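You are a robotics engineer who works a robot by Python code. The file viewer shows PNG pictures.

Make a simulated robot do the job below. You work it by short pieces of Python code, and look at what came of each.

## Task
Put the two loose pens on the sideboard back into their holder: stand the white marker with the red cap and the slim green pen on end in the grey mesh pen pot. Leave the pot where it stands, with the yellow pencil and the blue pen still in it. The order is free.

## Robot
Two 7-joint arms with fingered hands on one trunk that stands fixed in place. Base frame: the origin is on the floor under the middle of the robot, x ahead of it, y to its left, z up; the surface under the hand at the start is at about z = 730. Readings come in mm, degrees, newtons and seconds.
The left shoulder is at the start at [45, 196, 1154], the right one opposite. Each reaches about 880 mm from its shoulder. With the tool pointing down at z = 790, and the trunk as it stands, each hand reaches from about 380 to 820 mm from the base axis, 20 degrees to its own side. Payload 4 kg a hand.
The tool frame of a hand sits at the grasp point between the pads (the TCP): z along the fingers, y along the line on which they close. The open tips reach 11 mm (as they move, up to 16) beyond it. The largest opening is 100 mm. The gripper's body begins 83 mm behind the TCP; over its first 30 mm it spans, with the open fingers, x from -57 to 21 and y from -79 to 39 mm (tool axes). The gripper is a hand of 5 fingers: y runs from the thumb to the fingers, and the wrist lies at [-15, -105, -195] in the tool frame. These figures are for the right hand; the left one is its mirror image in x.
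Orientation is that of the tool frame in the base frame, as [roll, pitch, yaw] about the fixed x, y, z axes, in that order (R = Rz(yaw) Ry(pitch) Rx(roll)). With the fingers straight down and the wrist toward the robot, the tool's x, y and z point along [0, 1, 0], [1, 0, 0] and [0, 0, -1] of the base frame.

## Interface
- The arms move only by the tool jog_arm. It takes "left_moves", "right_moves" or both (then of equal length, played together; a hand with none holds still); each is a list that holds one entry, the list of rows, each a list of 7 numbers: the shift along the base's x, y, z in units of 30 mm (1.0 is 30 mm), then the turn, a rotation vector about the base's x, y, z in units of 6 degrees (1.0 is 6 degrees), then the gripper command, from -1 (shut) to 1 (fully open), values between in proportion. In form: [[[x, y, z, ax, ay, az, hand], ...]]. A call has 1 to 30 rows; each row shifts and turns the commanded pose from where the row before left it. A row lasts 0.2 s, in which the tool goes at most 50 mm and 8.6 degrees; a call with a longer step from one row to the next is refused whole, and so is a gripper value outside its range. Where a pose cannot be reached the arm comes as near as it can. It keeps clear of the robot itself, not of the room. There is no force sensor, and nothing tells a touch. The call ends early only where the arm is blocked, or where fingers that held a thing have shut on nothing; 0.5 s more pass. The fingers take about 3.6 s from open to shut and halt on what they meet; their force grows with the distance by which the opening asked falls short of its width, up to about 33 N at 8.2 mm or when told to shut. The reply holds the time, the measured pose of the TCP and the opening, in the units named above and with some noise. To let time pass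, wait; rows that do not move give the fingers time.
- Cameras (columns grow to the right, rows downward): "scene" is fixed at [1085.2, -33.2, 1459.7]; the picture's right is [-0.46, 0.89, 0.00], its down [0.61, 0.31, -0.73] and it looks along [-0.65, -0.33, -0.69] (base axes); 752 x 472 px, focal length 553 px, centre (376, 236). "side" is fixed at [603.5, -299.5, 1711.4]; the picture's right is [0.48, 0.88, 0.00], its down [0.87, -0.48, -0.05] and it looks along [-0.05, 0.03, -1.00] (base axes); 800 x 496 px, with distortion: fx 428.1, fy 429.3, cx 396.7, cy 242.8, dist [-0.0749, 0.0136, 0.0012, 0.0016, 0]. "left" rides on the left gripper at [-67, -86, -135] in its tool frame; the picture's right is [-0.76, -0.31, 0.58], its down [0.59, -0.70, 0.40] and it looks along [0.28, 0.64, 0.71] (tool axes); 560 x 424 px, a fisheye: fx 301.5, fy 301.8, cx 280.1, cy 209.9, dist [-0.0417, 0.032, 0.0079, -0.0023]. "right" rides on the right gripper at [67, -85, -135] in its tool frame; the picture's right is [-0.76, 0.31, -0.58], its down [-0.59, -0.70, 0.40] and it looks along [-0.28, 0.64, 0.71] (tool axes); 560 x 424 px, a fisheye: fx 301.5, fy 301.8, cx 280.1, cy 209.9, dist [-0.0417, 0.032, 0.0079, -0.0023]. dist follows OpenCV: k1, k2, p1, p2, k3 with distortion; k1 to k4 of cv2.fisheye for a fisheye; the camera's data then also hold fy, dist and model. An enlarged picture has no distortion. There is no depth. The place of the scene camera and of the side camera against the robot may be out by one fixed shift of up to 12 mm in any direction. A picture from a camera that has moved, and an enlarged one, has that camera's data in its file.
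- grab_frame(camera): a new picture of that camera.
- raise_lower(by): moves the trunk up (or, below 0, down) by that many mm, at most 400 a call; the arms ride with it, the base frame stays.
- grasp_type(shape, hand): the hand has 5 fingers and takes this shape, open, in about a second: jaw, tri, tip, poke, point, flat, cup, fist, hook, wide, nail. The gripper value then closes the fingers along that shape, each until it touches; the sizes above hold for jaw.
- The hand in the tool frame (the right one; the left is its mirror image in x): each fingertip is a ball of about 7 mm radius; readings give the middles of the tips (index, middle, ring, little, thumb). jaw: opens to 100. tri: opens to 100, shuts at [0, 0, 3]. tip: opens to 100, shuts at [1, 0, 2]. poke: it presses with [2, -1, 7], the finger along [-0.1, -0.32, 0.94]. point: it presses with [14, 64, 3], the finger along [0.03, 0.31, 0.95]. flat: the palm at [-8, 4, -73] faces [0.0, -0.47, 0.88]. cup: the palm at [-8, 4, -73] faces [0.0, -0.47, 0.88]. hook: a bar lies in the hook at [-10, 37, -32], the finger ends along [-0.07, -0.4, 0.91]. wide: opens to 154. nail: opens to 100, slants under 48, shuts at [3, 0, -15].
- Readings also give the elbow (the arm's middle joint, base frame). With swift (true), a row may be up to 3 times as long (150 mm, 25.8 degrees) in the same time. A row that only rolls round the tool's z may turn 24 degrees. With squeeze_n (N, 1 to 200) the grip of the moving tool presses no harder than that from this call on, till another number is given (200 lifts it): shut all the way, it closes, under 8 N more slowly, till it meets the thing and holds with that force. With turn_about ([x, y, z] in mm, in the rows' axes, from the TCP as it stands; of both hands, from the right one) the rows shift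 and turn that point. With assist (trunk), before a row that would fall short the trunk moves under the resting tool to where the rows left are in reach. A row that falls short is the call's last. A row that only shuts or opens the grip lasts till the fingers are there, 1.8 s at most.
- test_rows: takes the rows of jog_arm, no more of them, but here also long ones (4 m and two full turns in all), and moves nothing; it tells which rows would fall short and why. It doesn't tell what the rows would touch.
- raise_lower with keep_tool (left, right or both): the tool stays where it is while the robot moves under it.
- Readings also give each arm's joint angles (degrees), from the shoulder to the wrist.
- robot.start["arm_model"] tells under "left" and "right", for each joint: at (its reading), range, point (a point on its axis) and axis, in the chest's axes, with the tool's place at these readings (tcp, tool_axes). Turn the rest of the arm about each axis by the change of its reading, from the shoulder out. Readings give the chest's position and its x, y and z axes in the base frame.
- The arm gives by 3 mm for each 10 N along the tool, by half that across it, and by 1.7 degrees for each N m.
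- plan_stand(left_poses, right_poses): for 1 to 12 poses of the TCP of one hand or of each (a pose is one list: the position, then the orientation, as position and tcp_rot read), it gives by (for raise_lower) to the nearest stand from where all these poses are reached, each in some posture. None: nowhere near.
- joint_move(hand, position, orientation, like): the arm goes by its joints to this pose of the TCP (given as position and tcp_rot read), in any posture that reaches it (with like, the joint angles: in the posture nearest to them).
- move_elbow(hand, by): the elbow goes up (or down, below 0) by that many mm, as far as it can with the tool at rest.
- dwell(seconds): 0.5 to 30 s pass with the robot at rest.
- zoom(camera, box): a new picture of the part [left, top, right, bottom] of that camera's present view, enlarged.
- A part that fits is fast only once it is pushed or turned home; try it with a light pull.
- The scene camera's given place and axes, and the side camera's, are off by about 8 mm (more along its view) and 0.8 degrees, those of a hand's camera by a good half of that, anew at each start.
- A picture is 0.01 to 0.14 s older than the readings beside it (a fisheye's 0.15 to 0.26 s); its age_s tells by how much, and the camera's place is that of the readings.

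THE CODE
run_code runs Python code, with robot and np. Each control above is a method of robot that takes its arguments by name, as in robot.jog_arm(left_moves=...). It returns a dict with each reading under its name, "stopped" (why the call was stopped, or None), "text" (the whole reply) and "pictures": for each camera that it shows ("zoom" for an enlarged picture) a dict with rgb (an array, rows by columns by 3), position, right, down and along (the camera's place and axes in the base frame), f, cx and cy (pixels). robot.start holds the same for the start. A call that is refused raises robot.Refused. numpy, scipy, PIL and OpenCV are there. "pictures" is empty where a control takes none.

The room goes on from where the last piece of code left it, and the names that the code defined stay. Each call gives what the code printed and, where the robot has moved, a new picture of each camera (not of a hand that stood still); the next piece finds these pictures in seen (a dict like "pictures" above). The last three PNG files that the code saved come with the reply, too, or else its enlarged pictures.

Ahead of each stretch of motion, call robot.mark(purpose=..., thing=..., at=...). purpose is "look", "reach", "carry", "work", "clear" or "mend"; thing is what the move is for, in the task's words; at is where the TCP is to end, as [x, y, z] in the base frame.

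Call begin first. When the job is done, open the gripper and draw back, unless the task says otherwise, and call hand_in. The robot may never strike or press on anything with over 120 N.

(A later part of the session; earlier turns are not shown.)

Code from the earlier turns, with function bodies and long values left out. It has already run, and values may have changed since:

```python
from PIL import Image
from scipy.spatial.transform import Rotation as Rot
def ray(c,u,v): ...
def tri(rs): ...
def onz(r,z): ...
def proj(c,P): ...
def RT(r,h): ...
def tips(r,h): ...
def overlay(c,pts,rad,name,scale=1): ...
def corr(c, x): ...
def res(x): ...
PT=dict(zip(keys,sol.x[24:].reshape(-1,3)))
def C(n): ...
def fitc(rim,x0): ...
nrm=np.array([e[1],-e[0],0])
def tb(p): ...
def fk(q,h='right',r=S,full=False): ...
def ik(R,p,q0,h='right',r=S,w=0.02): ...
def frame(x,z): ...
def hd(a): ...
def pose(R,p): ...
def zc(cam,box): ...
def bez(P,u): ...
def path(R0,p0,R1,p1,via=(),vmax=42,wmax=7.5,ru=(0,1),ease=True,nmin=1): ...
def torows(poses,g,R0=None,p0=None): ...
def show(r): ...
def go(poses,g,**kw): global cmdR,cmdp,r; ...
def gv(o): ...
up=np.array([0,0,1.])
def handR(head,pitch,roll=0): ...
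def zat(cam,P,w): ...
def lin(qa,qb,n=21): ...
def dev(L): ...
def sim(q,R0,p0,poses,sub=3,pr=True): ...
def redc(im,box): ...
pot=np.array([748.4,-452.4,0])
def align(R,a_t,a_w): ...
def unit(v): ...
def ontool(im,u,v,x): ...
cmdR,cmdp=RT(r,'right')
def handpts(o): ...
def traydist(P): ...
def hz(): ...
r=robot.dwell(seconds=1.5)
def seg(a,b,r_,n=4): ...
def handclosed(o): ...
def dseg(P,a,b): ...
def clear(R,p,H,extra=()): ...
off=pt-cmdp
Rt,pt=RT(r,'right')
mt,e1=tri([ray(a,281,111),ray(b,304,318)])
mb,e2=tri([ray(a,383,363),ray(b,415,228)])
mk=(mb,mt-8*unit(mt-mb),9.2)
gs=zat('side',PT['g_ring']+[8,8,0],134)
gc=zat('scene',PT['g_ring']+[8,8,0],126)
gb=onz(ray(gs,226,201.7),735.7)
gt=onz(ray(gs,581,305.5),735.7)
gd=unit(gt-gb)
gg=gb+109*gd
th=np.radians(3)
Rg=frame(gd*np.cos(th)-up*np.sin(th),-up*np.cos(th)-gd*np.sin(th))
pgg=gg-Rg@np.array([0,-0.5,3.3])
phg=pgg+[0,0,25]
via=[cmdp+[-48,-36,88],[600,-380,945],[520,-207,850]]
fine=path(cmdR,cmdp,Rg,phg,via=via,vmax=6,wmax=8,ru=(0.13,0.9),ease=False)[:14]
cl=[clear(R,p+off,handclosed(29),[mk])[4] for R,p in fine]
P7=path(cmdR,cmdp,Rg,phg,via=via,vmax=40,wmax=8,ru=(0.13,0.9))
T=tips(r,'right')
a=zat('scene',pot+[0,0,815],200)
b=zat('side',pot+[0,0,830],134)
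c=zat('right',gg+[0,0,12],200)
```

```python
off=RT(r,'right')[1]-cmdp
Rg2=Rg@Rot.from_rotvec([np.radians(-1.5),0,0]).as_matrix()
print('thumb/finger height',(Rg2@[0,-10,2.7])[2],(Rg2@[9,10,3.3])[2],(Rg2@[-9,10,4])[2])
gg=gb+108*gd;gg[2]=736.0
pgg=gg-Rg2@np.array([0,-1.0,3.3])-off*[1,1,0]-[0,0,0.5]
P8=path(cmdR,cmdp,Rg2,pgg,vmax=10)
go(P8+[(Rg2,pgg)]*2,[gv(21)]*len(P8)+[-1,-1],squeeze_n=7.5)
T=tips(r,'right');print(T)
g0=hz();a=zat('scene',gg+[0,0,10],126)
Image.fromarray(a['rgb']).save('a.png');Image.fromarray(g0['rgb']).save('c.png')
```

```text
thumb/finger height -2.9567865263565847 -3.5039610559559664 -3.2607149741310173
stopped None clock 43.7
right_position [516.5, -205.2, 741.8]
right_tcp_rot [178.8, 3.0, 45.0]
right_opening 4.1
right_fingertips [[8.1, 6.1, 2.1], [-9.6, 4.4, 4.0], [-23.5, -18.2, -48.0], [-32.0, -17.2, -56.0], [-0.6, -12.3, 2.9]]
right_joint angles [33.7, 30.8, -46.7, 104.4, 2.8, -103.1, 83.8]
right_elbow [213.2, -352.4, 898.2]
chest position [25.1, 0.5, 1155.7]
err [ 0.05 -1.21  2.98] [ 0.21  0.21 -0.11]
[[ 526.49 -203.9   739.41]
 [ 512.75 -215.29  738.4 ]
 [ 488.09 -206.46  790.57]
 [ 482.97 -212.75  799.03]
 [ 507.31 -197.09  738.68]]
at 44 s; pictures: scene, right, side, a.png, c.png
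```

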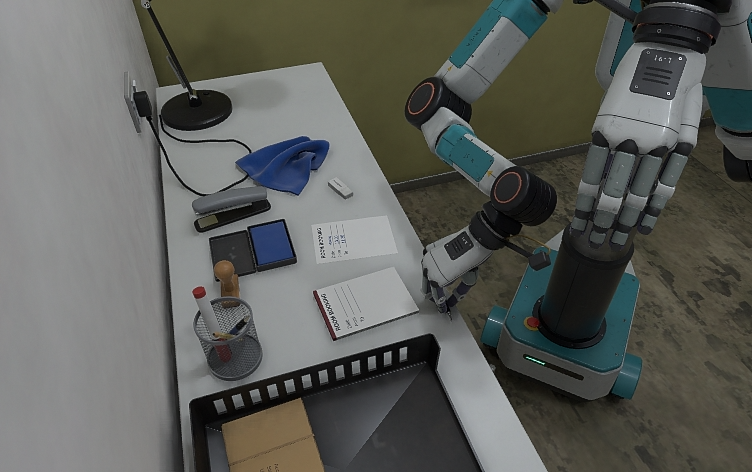

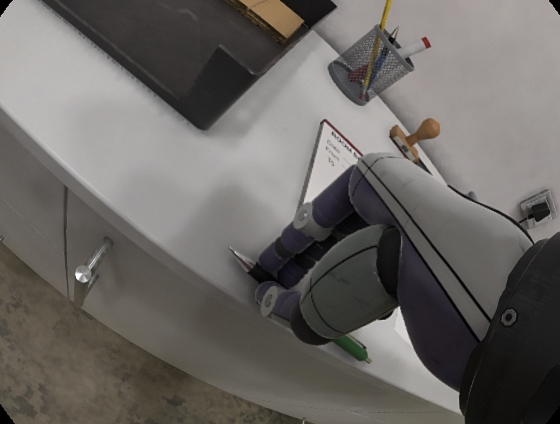

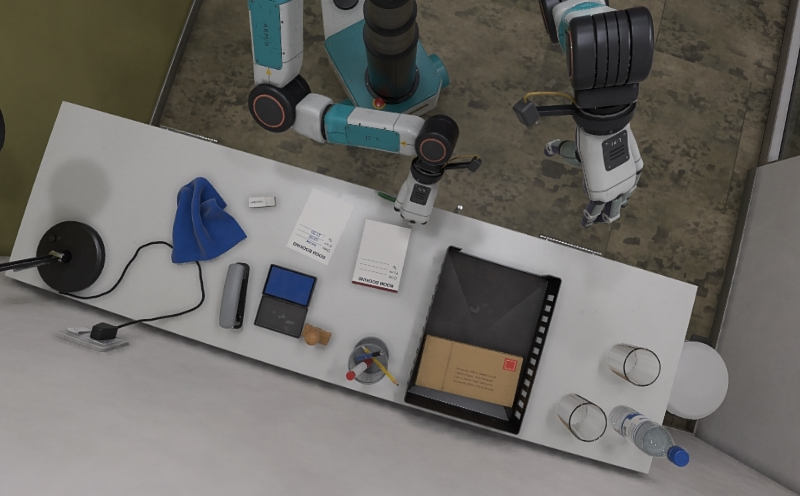

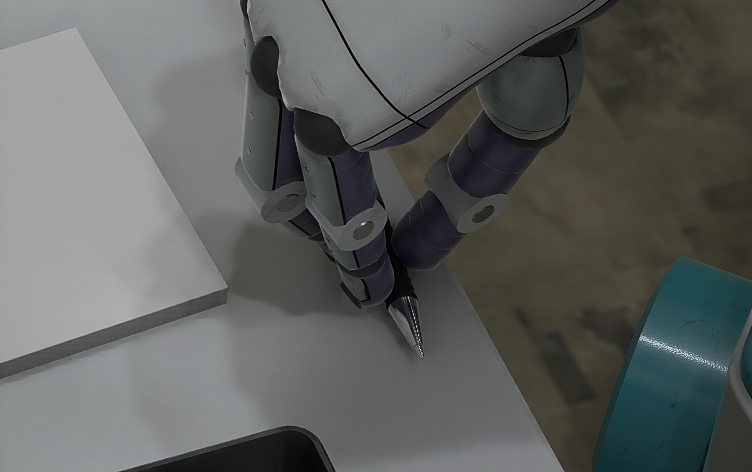

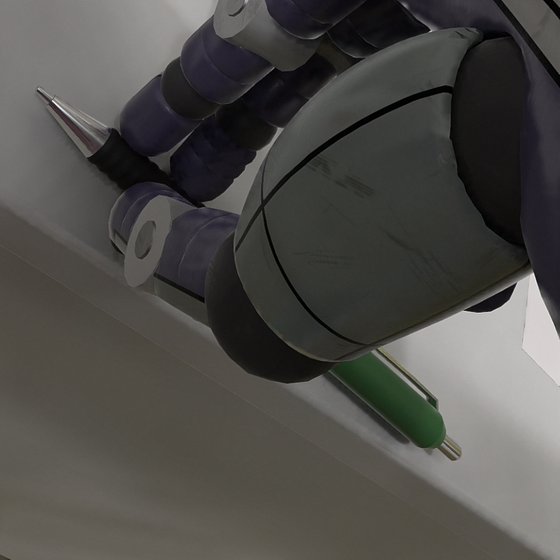

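```python
robot.mark(purpose='carry',thing='slim green pen',at=[724,-438,850])
p0=cmdp.copy();sh=nrm
go([(cmdR,p0+[0,0,4]),(cmdR,p0+[0,0,8]+0.5*sh),(cmdR,p0+[0,0,12]+4*sh),(cmdR,p0+[0,0,14]+8*sh)],-1)
g1=hz()
a=zat('scene',gg-35*gd+[0,0,10],126);b=zat('side',gg-35*gd+[0,0,10],134)
Image.fromarray(np.hstack([g0['rgb'],g1['rgb']])).save('c.png');Image.fromarray(a['rgb']).save('a.png');Image.fromarray(b['rgb']).save('b.png')
```

```text
stopped stopped in row 4 (right hand): the held thing left the tool; the commanded pose is now the measured one clock 45.1
right_position [522.5, -211.2, 753.6]
right_tcp_rot [178.5, 3.1, 44.9]
right_opening 0.1
right_fingertips [[9.4, 5.2, 0.9], [-7.7, 3.0, 3.6], [-23.9, -15.3, -41.3], [-32.8, -16.2, -48.4], [0.8, -6.1, 2.9]]
right_joint angles [34.7, 31.2, -45.8, 104.8, 3.6, -103.9, 82.6]
right_elbow [213.3, -353.6, 899.9]
chest position [26.6, -0.0, 1156.1]
err [ 0.38 -1.57  0.78] [-0.07  0.07 -0.19]
clock: 45.1
left_position: [624.6, -36.1, 1110.2]
left_tcp_rot: [180.0, 0.1, 90.0]
left_opening: 99.9
left_shape: jaw
left_fingertips: [[-6.2, 54.2, -0.2], [10.3, 56.3, 4.0], [28.6, 58.2, 0.2], [43.2, 53.5, -21.0], [0.1, -58.6, 2.6]]
left_joint angles: [76.0, -7.5, -29.0, 81.0, 11.2, -114.1, 32.8]
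left_elbow: [375.3, 135.7, 1070.3]
right_position: [522.5, -211.2, 753.6]
right_tcp_rot: [178.5, 3.1, 44.9]
right_opening: 0.1
right_shape: tri
right_fingertips: [[9.4, 5.2, 0.9], [-7.7, 3.0, 3.6], [-23.9, -15.3, -41.3], [-32.8, -16.2, -48.4], [0.8, -6.1, 2.9]]
right_joint angles: [34.7, 31.2, -45.8, 104.8, 3.6, -103.9, 82.6]
right_elbow: [213.3, -353.6, 899.9]
right joints allow a turn about the tool's z of: [20.0, -250.0]
trunk travel left (down, up): [-353.0, 394.0]
chest position: [26.6, -0.0, 1156.1]
chest axes: [[0.9964, 0.0001, -0.0848], [-0.0001, 1.0, 0.0001], [0.0848, -0.0001, 0.9964]]
stopped in row 4 (right hand): the held thing left the tool; the commanded pose is now the measured one
at 45 s; pictures: scene, right, side, c.png, a.png, b.png
```

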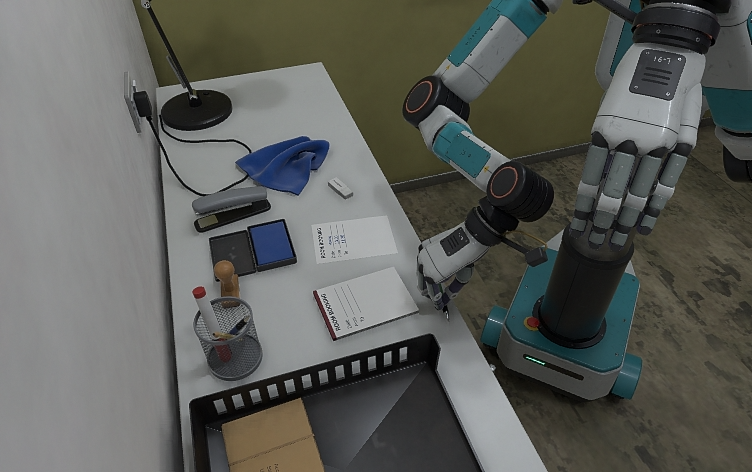

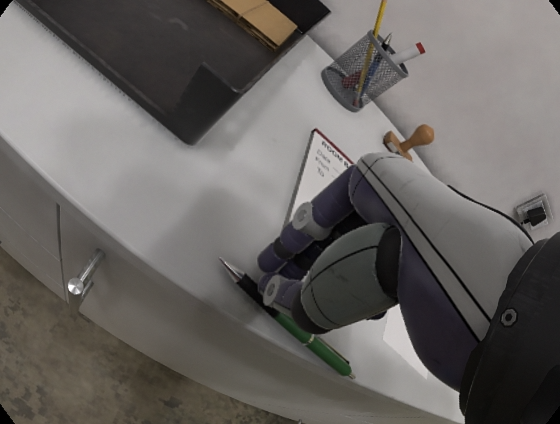

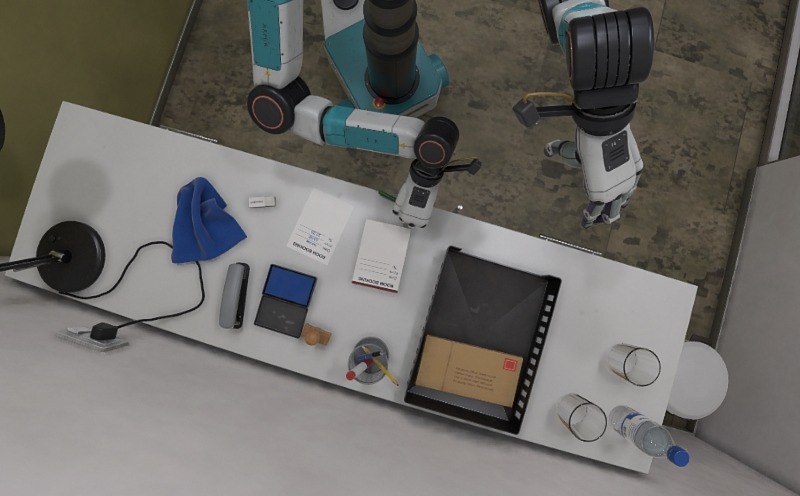

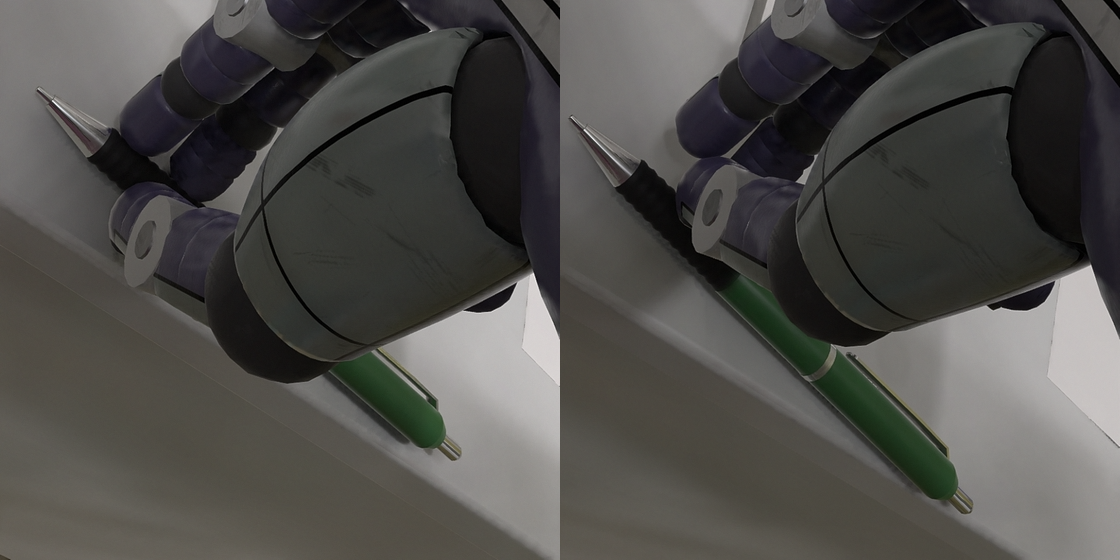

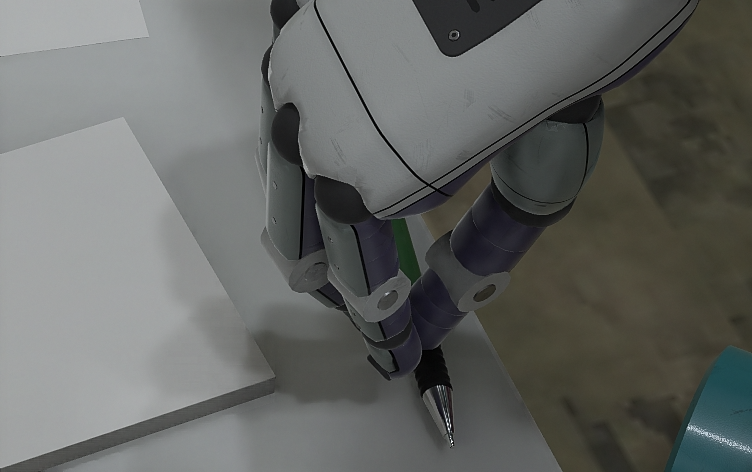

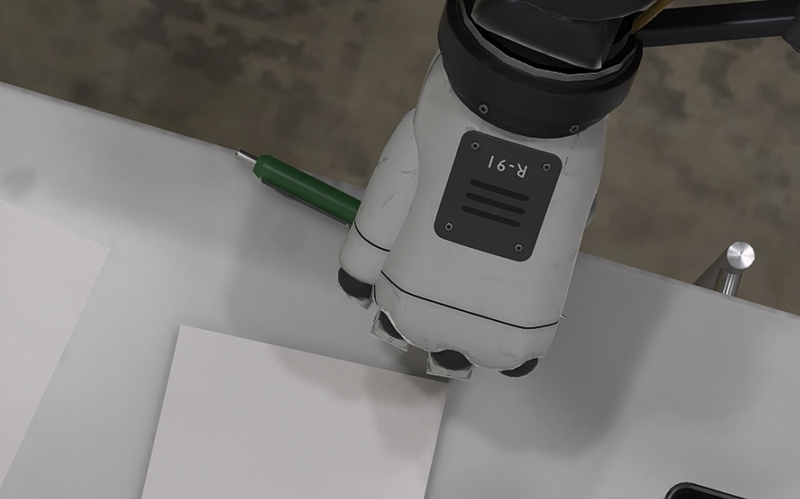

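```python
cmdR,cmdp=RT(r,'right')
gb=onz(ray(b,236,152),735.6);gt=onz(ray(a,452,446),735.6);gt2=onz(ray(b,565,317),735.6);print(gb,gt,gt2,np.linalg.norm(gt-gb),tb(gb),tb(gt))
print('hand cam',onz(ray(g1,10,116),735.6),onz(ray(g1,407,509),735.6))
gt=(gt+gt2)/2;gd=unit(gt-gb)
gg=gb+105*gd;print(gg,tb(gg),np.degrees(np.arctan2(gd[1],gd[0])))
Rg=frame(gd,-up)
pgg=np.array([gg[0],gg[1],737.0])-Rg@np.array([2.5,-0.4,-14.7])
robot.mark(purpose='mend',thing='slim green pen',at=[float(v) for v in pgg])
pup=np.array([pgg[0],pgg[1],778.])
go(path(cmdR,cmdp,Rg,pup,via=[cmdp+[0,0,15]],vmax=16),gv(21))
r=robot.grasp_type(shape='nail',hand='right');show(r)
```

```text
[ 425.44 -266.64  735.6 ] [ 542.08 -186.29  735.6 ] [ 541.69 -186.16  735.6 ] 141.6464474542861 [ 37.99   1.14 735.6 ] [177.23  27.12 735.6 ]
hand cam [ 543.57 -184.97  735.6 ] [ 428.97 -263.54  735.6 ]
[ 511.84 -206.98  735.6 ] [141.23  20.28 735.6 ] 34.62777680492761
stopped None clock 46.3
right_position [512.1, -206.8, 778.1]
right_tcp_rot [-179.9, 0.2, 34.5]
right_opening 22.3
right_fingertips [[8.4, 17.5, 4.5], [-9.4, 17.0, 4.0], [-23.9, -15.3, -41.3], [-32.8, -16.2, -48.4], [-1.1, -17.7, 2.5]]
right_joint angles [34.0, 28.8, -41.7, 107.9, 3.1, -112.5, 88.9]
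right_elbow [217.0, -346.4, 894.2]
chest position [26.6, 0.2, 1156.1]
err [2.09 1.93 0.1 ] [-0.03  0.22 -0.13]
stopped None clock 47.2
right_position [511.8, -207.1, 778.5]
right_tcp_rot [-179.9, 0.2, 34.7]
right_opening 83.7
right_fingertips [[1.0, 55.1, -0.6], [-8.9, -11.5, -29.5], [-23.9, -15.3, -41.3], [-32.8, -16.2, -48.4], [-0.2, -57.2, 3.1]]
right_joint angles [34.1, 28.9, -41.7, 108.0, 3.1, -112.6, 88.8]
right_elbow [217.0, -346.4, 894.2]
chest position [26.6, 0.1, 1156.1]
at 47 s; pictures: scene, right, side
```

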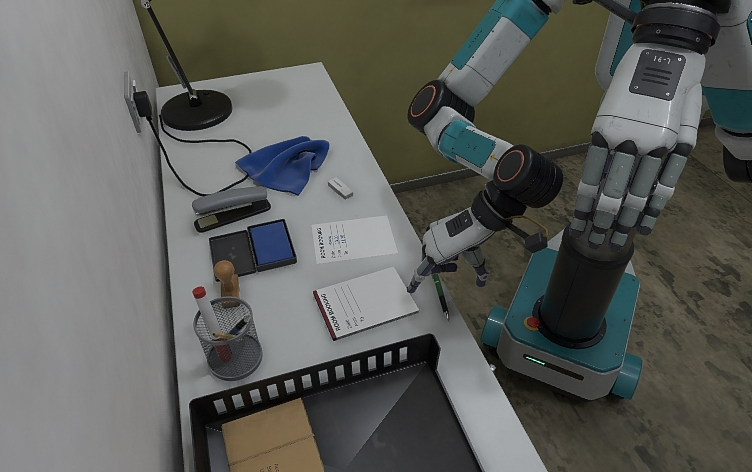

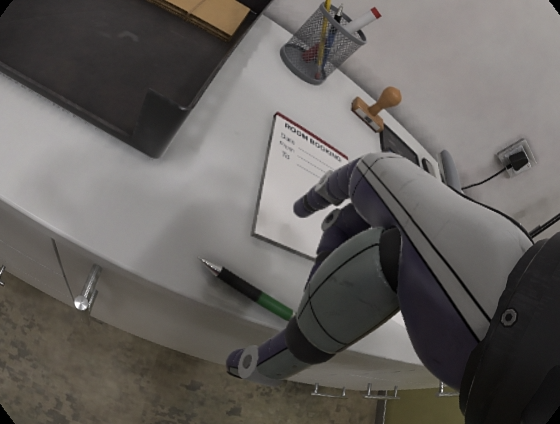

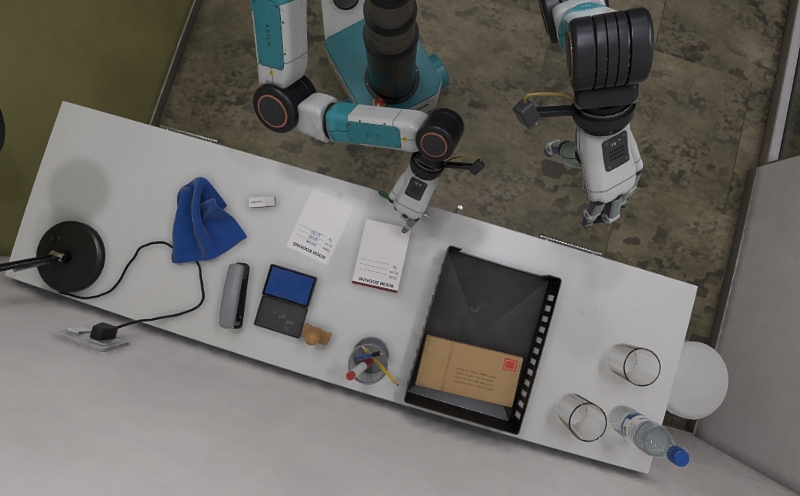

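```python
gc=zat('scene',gg,126);gr=zat('right',gg,200)
off=RT(r,'right')[1]-cmdp;print(off)
ph=np.array([pgg[0]-off[0],pgg[1]-off[1],739.])
n=15;w=np.interp(np.arange(1,n+1),[0,10,14,15],[0,0.33,0.92,1])
P9=[(Rg,cmdp+(ph-cmdp)*k) for k in w]
go(P9,gv(21),squeeze_n=200)
T=tips(r,'right');mid=T[[0,4]].mean(0);print(T,mid,mid-gg,tb(T[4]))
a=zat('scene',gg+[0,0,10],126);c=zat('right',gg+[0,0,10],130)
overlay(gc,[gt,gg,gg-20*gd],5,'b.png');overlay(a,list(T[[0,4]])+[gt],7,'a.png');overlay(c,list(T[[0,4]])+[gt,gg],5,'c.png')
```

```text
[1.79 1.63 0.5 ]
stopped None clock 51.0
right_position [507.6, -209.3, 738.5]
right_tcp_rot [-179.9, 0.2, 34.7]
right_opening 21.9
right_fingertips [[3.0, 17.8, -14.3], [-8.9, -11.1, -32.1], [-23.9, -15.3, -41.3], [-33.3, -15.6, -48.6], [2.0, -18.3, -15.0]]
right_joint angles [31.0, 28.5, -42.6, 104.3, 1.1, -107.1, 90.4]
right_elbow [203.1, -339.6, 885.7]
chest position [26.5, 0.1, 1156.1]
err [-0.61  1.05 -0.5 ] [-0.03  0.22  0.07]
[[ 520.25 -222.22  752.76]
 [ 494.09 -205.22  770.65]
 [ 479.4  -210.3   779.91]
 [ 471.53 -215.4   787.24]
 [ 498.88 -193.11  753.52]] [ 509.57 -207.66  753.14] [-2.27 -0.69 17.54] [141.92   1.31 753.52]
at 51 s; pictures: scene, right, side, b.png, a.png, c.png
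```

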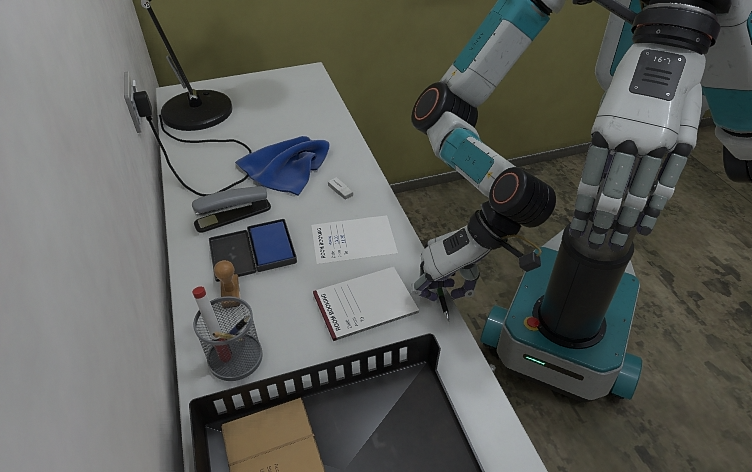

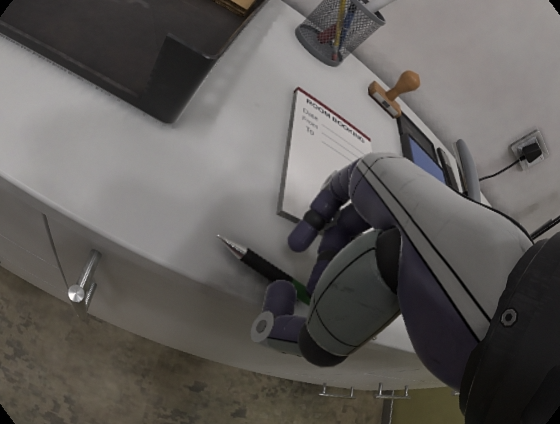

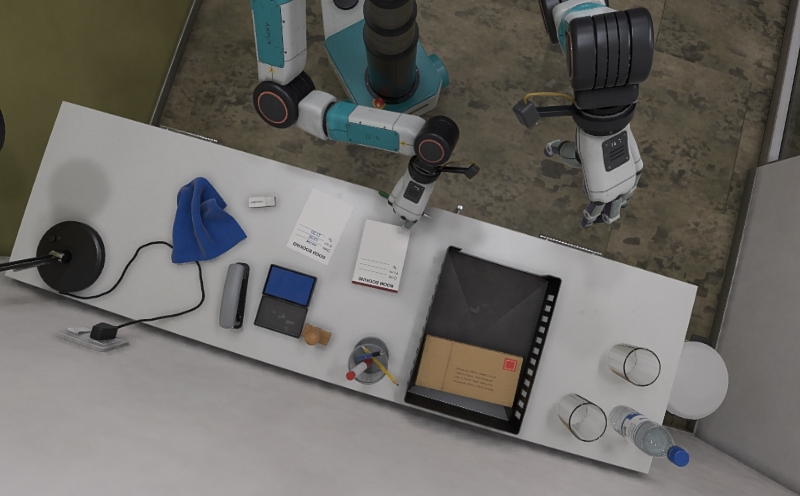

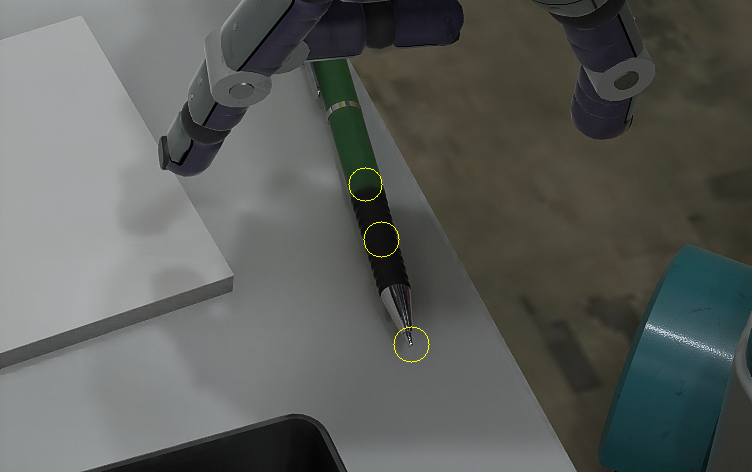

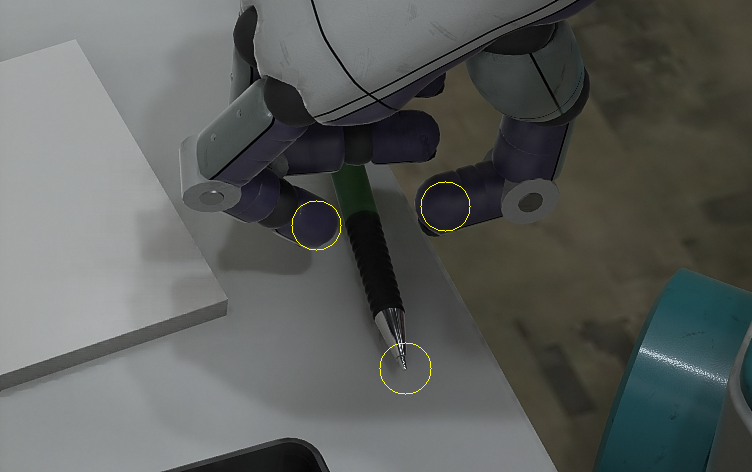

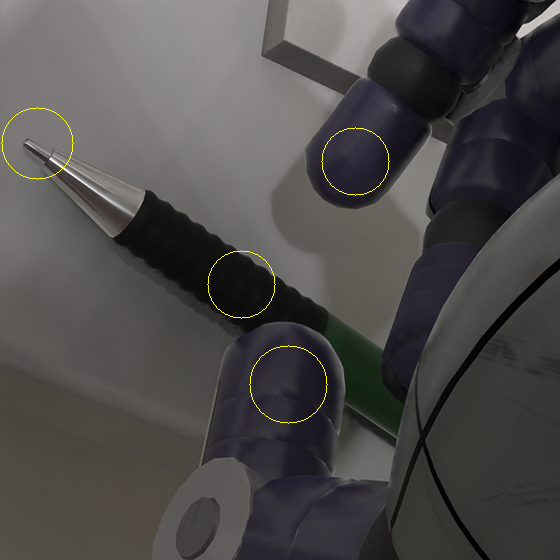

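```python
d=np.array([gg[0],gg[1],737.0])+1.0*Rg[:,1]-mid;print(d)
P10=path(cmdR,cmdp,Rg,cmdp+d,vmax=9)
go(P10+[P10[-1]]*2,[gv(21)]*len(P10)+[-1,-1],squeeze_n=5)
T=tips(r,'right');print(T)
def hz2(): return zc('right',[215,205,405,395])
g0=hz2();a=zat('scene',gg+[0,0,5],126);c=zat('right',gg,100)
Image.fromarray(a['rgb']).save('a.png');Image.fromarray(np.hstack([g0['rgb'],c['rgb']])).save('c.png')
```

```text
[  2.84  -0.14 -16.14]
stopped None clock 53.9
right_position [510.6, -210.8, 722.4]
right_tcp_rot [-179.9, 0.2, 34.7]
right_opening 3.2
right_fingertips [[4.4, 7.5, -16.2], [-8.1, -14.5, -42.2], [-22.9, -19.6, -48.7], [-30.8, -18.2, -57.2], [3.0, -10.7, -15.7]]
right_joint angles [30.8, 28.6, -44.0, 101.9, 1.0, -104.6, 91.8]
right_elbow [204.3, -341.8, 884.7]
chest position [26.4, 0.1, 1156.6]
err [-0.45 -0.31 -0.46] [-0.03  0.22  0.07]
[[ 518.55 -214.45  738.57]
 [ 495.85 -203.47  764.65]
 [ 480.8  -207.7   771.21]
 [ 475.14 -213.34  779.74]
 [ 507.04 -200.29  738.11]]
at 54 s; pictures: scene, right, side, a.png, c.png
```

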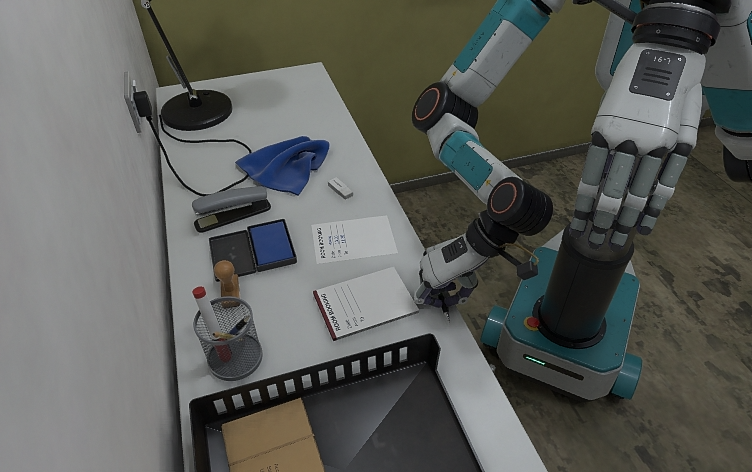

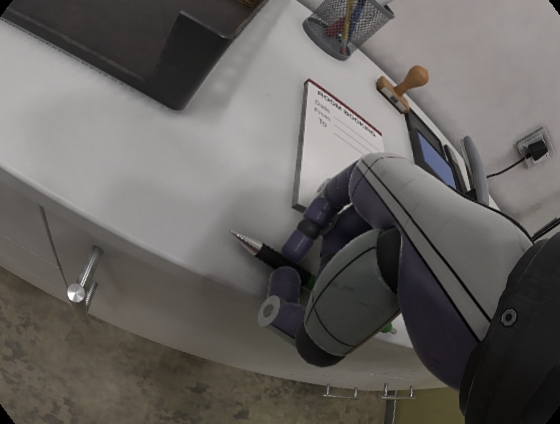

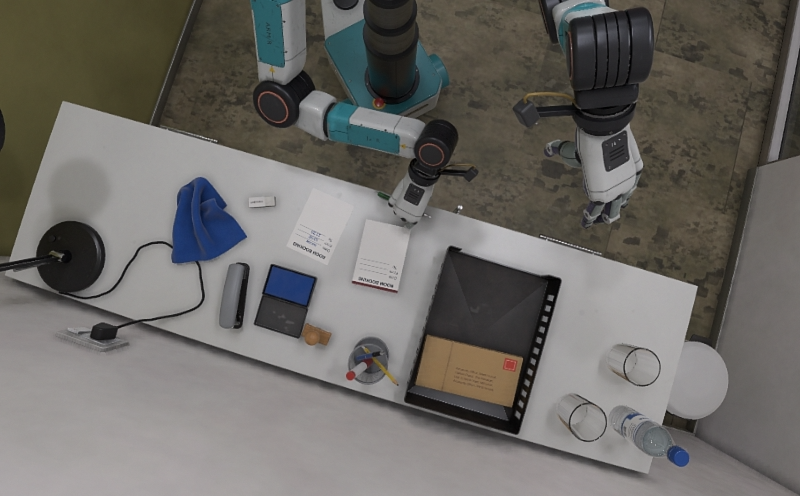

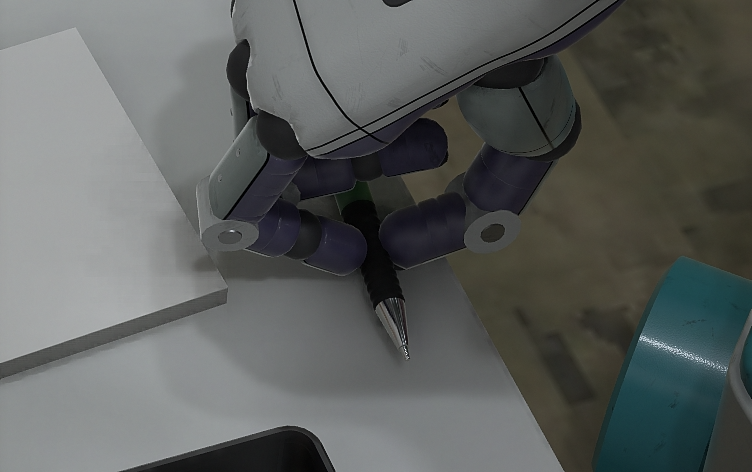

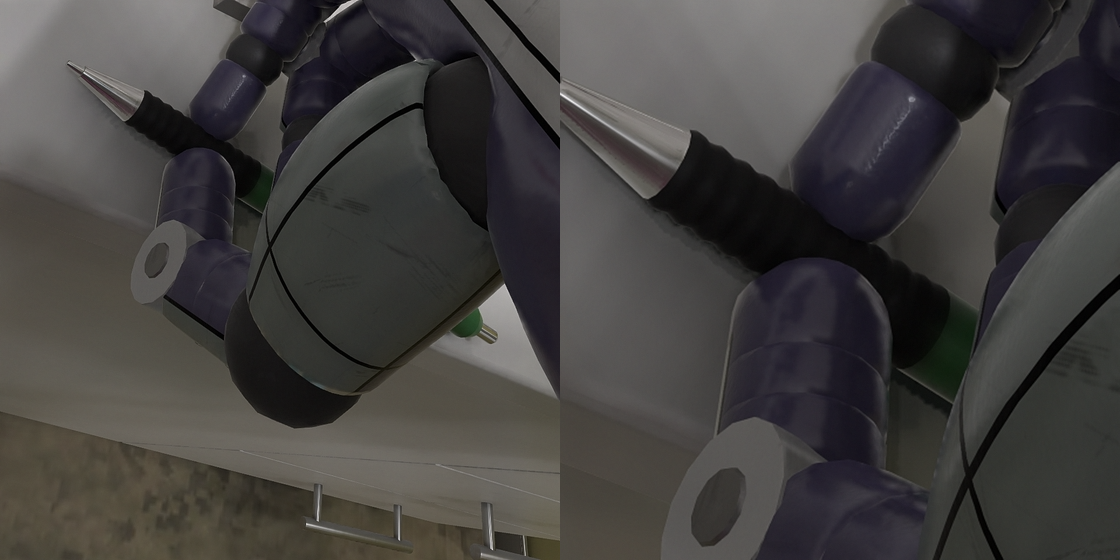

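```python
go([(cmdR,cmdp+[0,0,-2.0])],-1)
T=tips(r,'right');print(T)
g1=hz2();c1=zat('right',gg,100)
Image.fromarray(np.hstack([c['rgb'],c1['rgb']])).save('c.png');Image.fromarray(np.hstack([g0['rgb'],g1['rgb']])).save('b.png')
```

```text
stopped None clock 54.3
right_position [511.0, -210.9, 722.1]
right_tcp_rot [-179.9, 0.2, 34.7]
right_opening 3.2
right_fingertips [[4.4, 7.5, -16.2], [-8.1, -15.9, -44.9], [-22.6, -18.8, -52.3], [-32.0, -17.3, -60.1], [3.0, -10.7, -15.7]]
right_joint angles [30.8, 28.5, -44.0, 101.8, 1.0, -104.4, 91.8]
right_elbow [204.3, -341.8, 884.7]
chest position [26.2, 0.1, 1156.6]
err [-0.05 -0.41  1.24] [-0.03  0.22  0.07]
[[ 518.95 -214.55  738.27]
 [ 495.46 -202.41  767.06]
 [ 481.92 -208.28  774.51]
 [ 475.08 -214.86  782.34]
 [ 507.44 -200.39  737.81]]
at 54 s; pictures: scene, side, c.png, b.png
```

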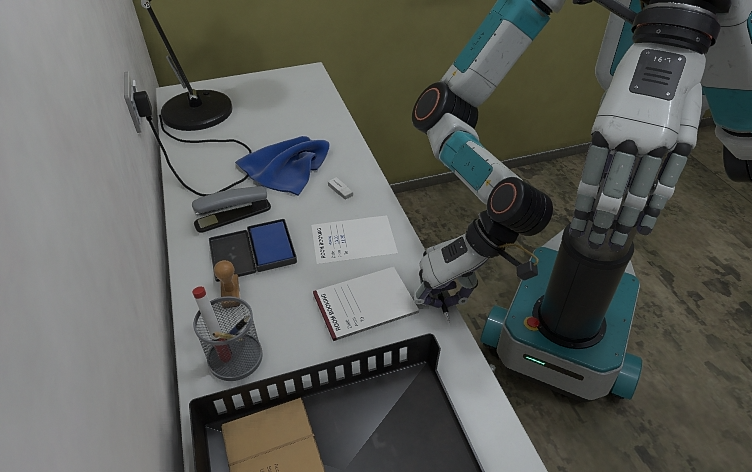

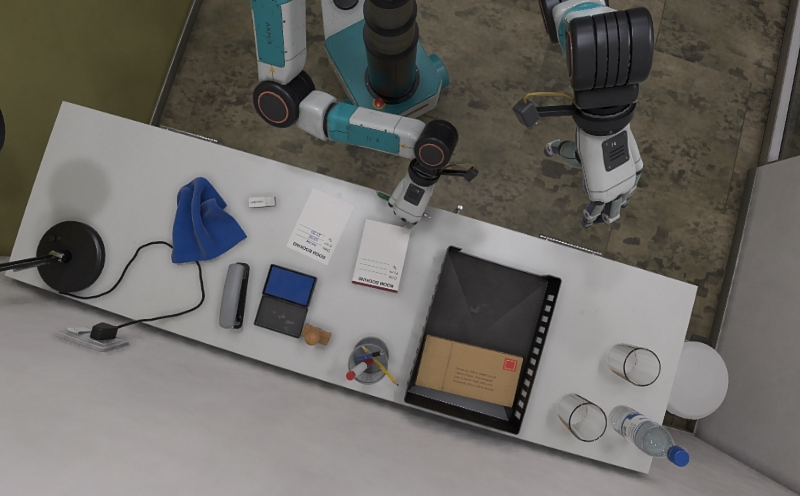

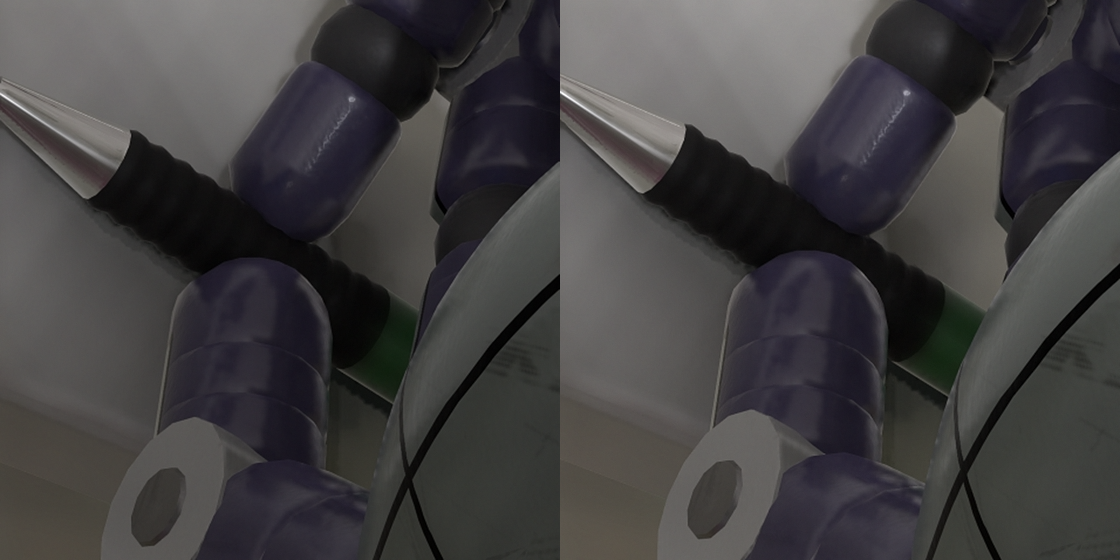

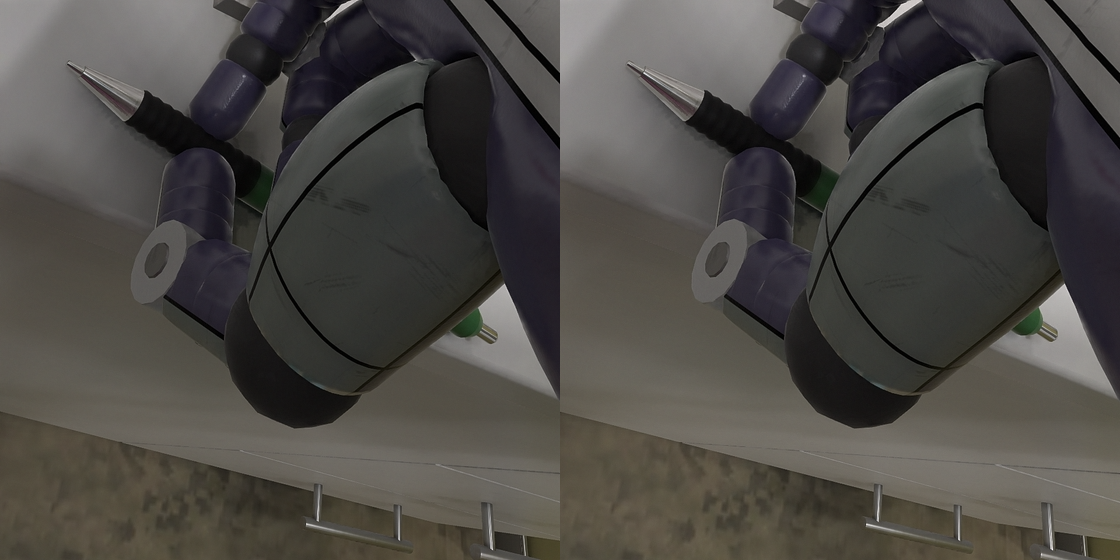

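```python
robot.mark(purpose='carry',thing='slim green pen',at=[738,-440,866])
p0=cmdp.copy();R0=cmdR.copy()
def yawed(a_): return Rot.from_euler('z',a_,degrees=True).as_matrix()@R0
go([(yawed(0.5),p0+[0,0,3]+1*nrm),(yawed(4),p0+[0,0,5.5]+6*nrm),(yawed(9),p0+[0,0,9]+12*nrm),(yawed(12),p0+[0,0,13]+16*nrm)],-1)
g2=hz2()
T=tips(r,'right');mid=T[[0,4]].mean(0)
a=zat('scene',mid-25*gd,126);b=zat('side',mid-35*gd,134)
Image.fromarray(np.hstack([g1['rgb'],g2['rgb']])).save('c.png');Image.fromarray(a['rgb']).save('a.png');Image.fromarray(b['rgb']).save('b.png')
```

```text
stopped None clock 55.4
right_position [522.1, -221.5, 733.1]
right_tcp_rot [-180.0, 0.1, 46.6]
right_opening 3.0
right_fingertips [[4.4, 7.5, -16.2], [-8.3, -15.7, -45.7], [-22.6, -18.8, -52.3], [-32.6, -17.1, -61.4], [3.0, -10.7, -15.7]]
right_joint angles [31.2, 33.6, -43.8, 104.7, 5.1, -96.8, 82.9]
right_elbow [195.9, -368.1, 894.8]
chest position [26.4, -0.0, 1156.6]
err [-0.29  0.27 -0.76] [-0.07  0.07 -0.03]
at 55 s; pictures: scene, right, side, c.png, a.png, b.png
```

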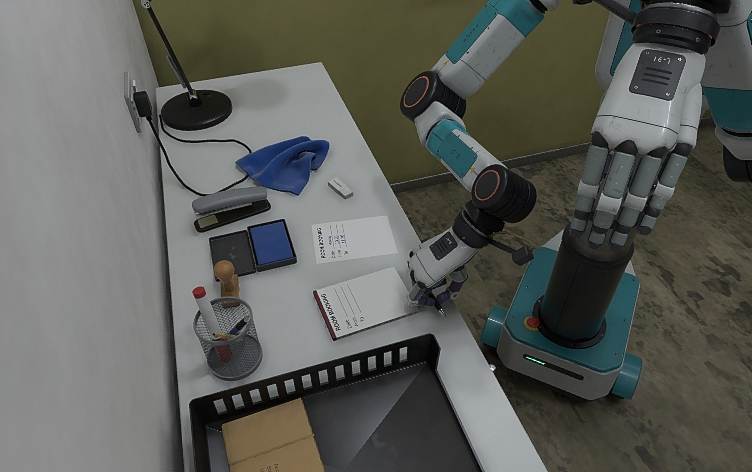

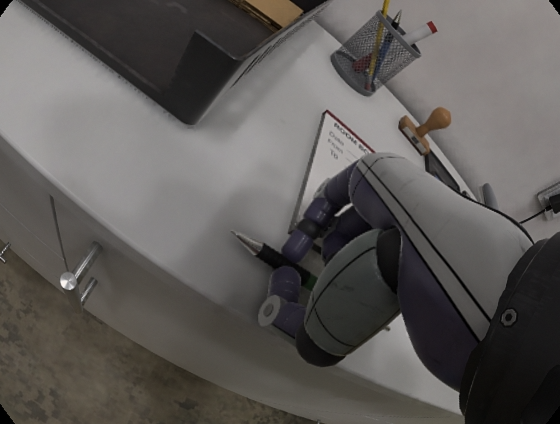

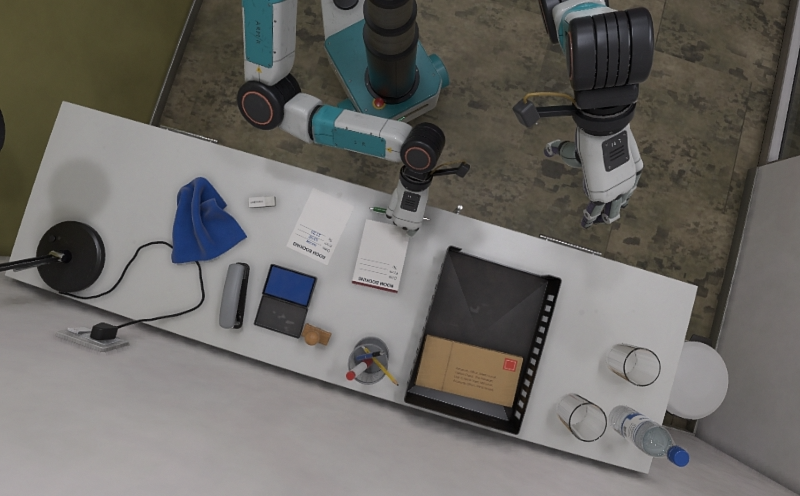

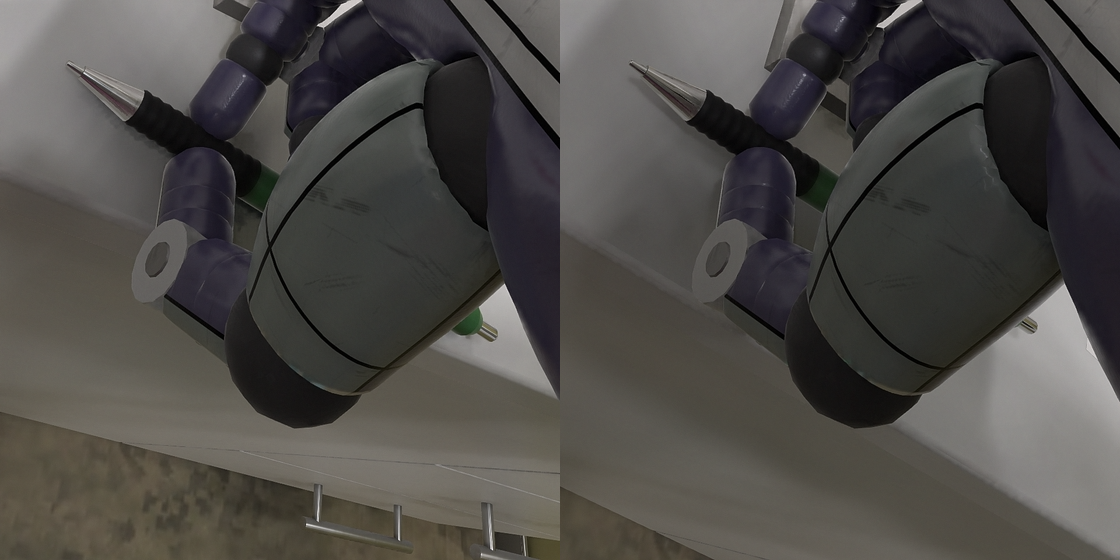

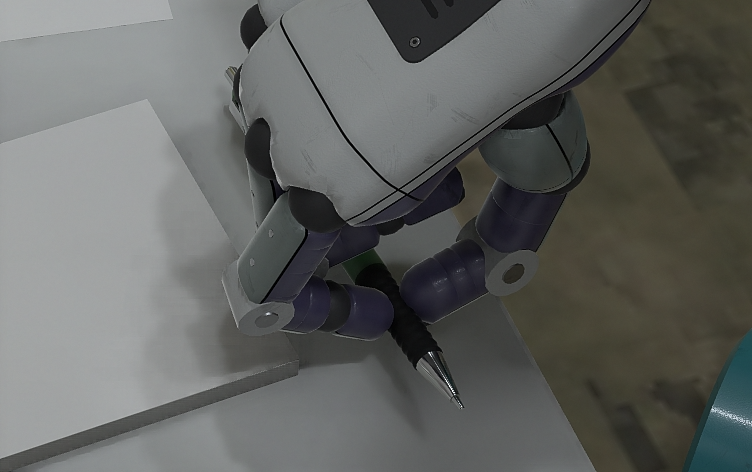

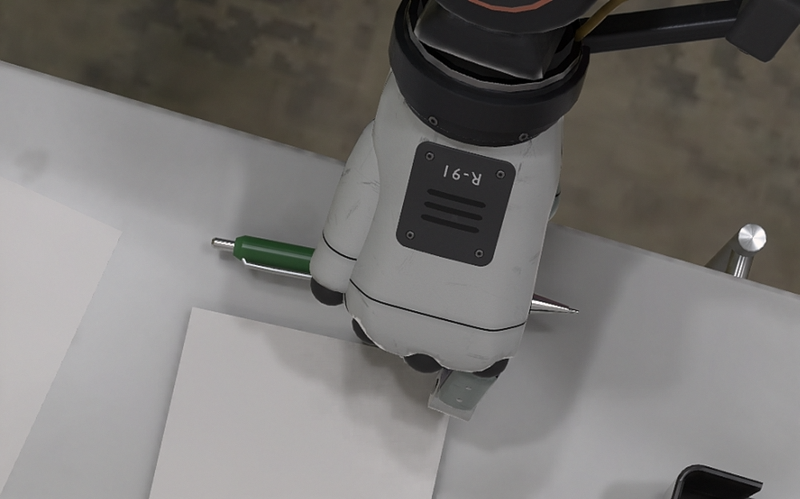

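```python
Rt,pt=RT(r,'right')
pb,e1=tri([ray(a,229,70),ray(b,211,242)]);ptp,e2=tri([ray(a,463,407),ray(b,579,311)])
print(pb,e1,ptp,e2,np.linalg.norm(pb-ptp),Rt.T@(pb-pt),Rt.T@(ptp-pt))
r=robot.dwell(seconds=1.5);show(r)
g3=hz2();a2=zat('scene',mid-25*gd,126)
Image.fromarray(np.hstack([g2['rgb'],g3['rgb']])).save('c.png');Image.fromarray(a2['rgb']).save('a.png')
```

```text
[ 456.22 -298.7   741.3 ] [np.float64(0.057173498690892485), np.float64(0.057173498691017656)] [ 546.85 -189.11  748.59] [np.float64(0.06940152651187945), np.float64(0.06940152651181952)] 142.3976719390513 [-101.37    5.18   -8.03] [ 40.51  -4.28 -15.56]
stopped None clock 56.9
right_position [521.8, -221.2, 733.0]
right_tcp_rot [-180.0, 0.0, 46.6]
right_opening 3.0
right_fingertips [[4.4, 7.5, -16.2], [-8.3, -15.7, -45.7], [-22.6, -18.8, -52.3], [-32.6, -17.1, -61.4], [3.0, -10.7, -15.7]]
right_joint angles [31.2, 33.6, -43.8, 104.7, 5.1, -96.8, 83.0]
right_elbow [195.9, -368.1, 894.8]
chest position [26.5, -0.0, 1156.6]
at 57 s; pictures: scene, side, c.png, a.png
```

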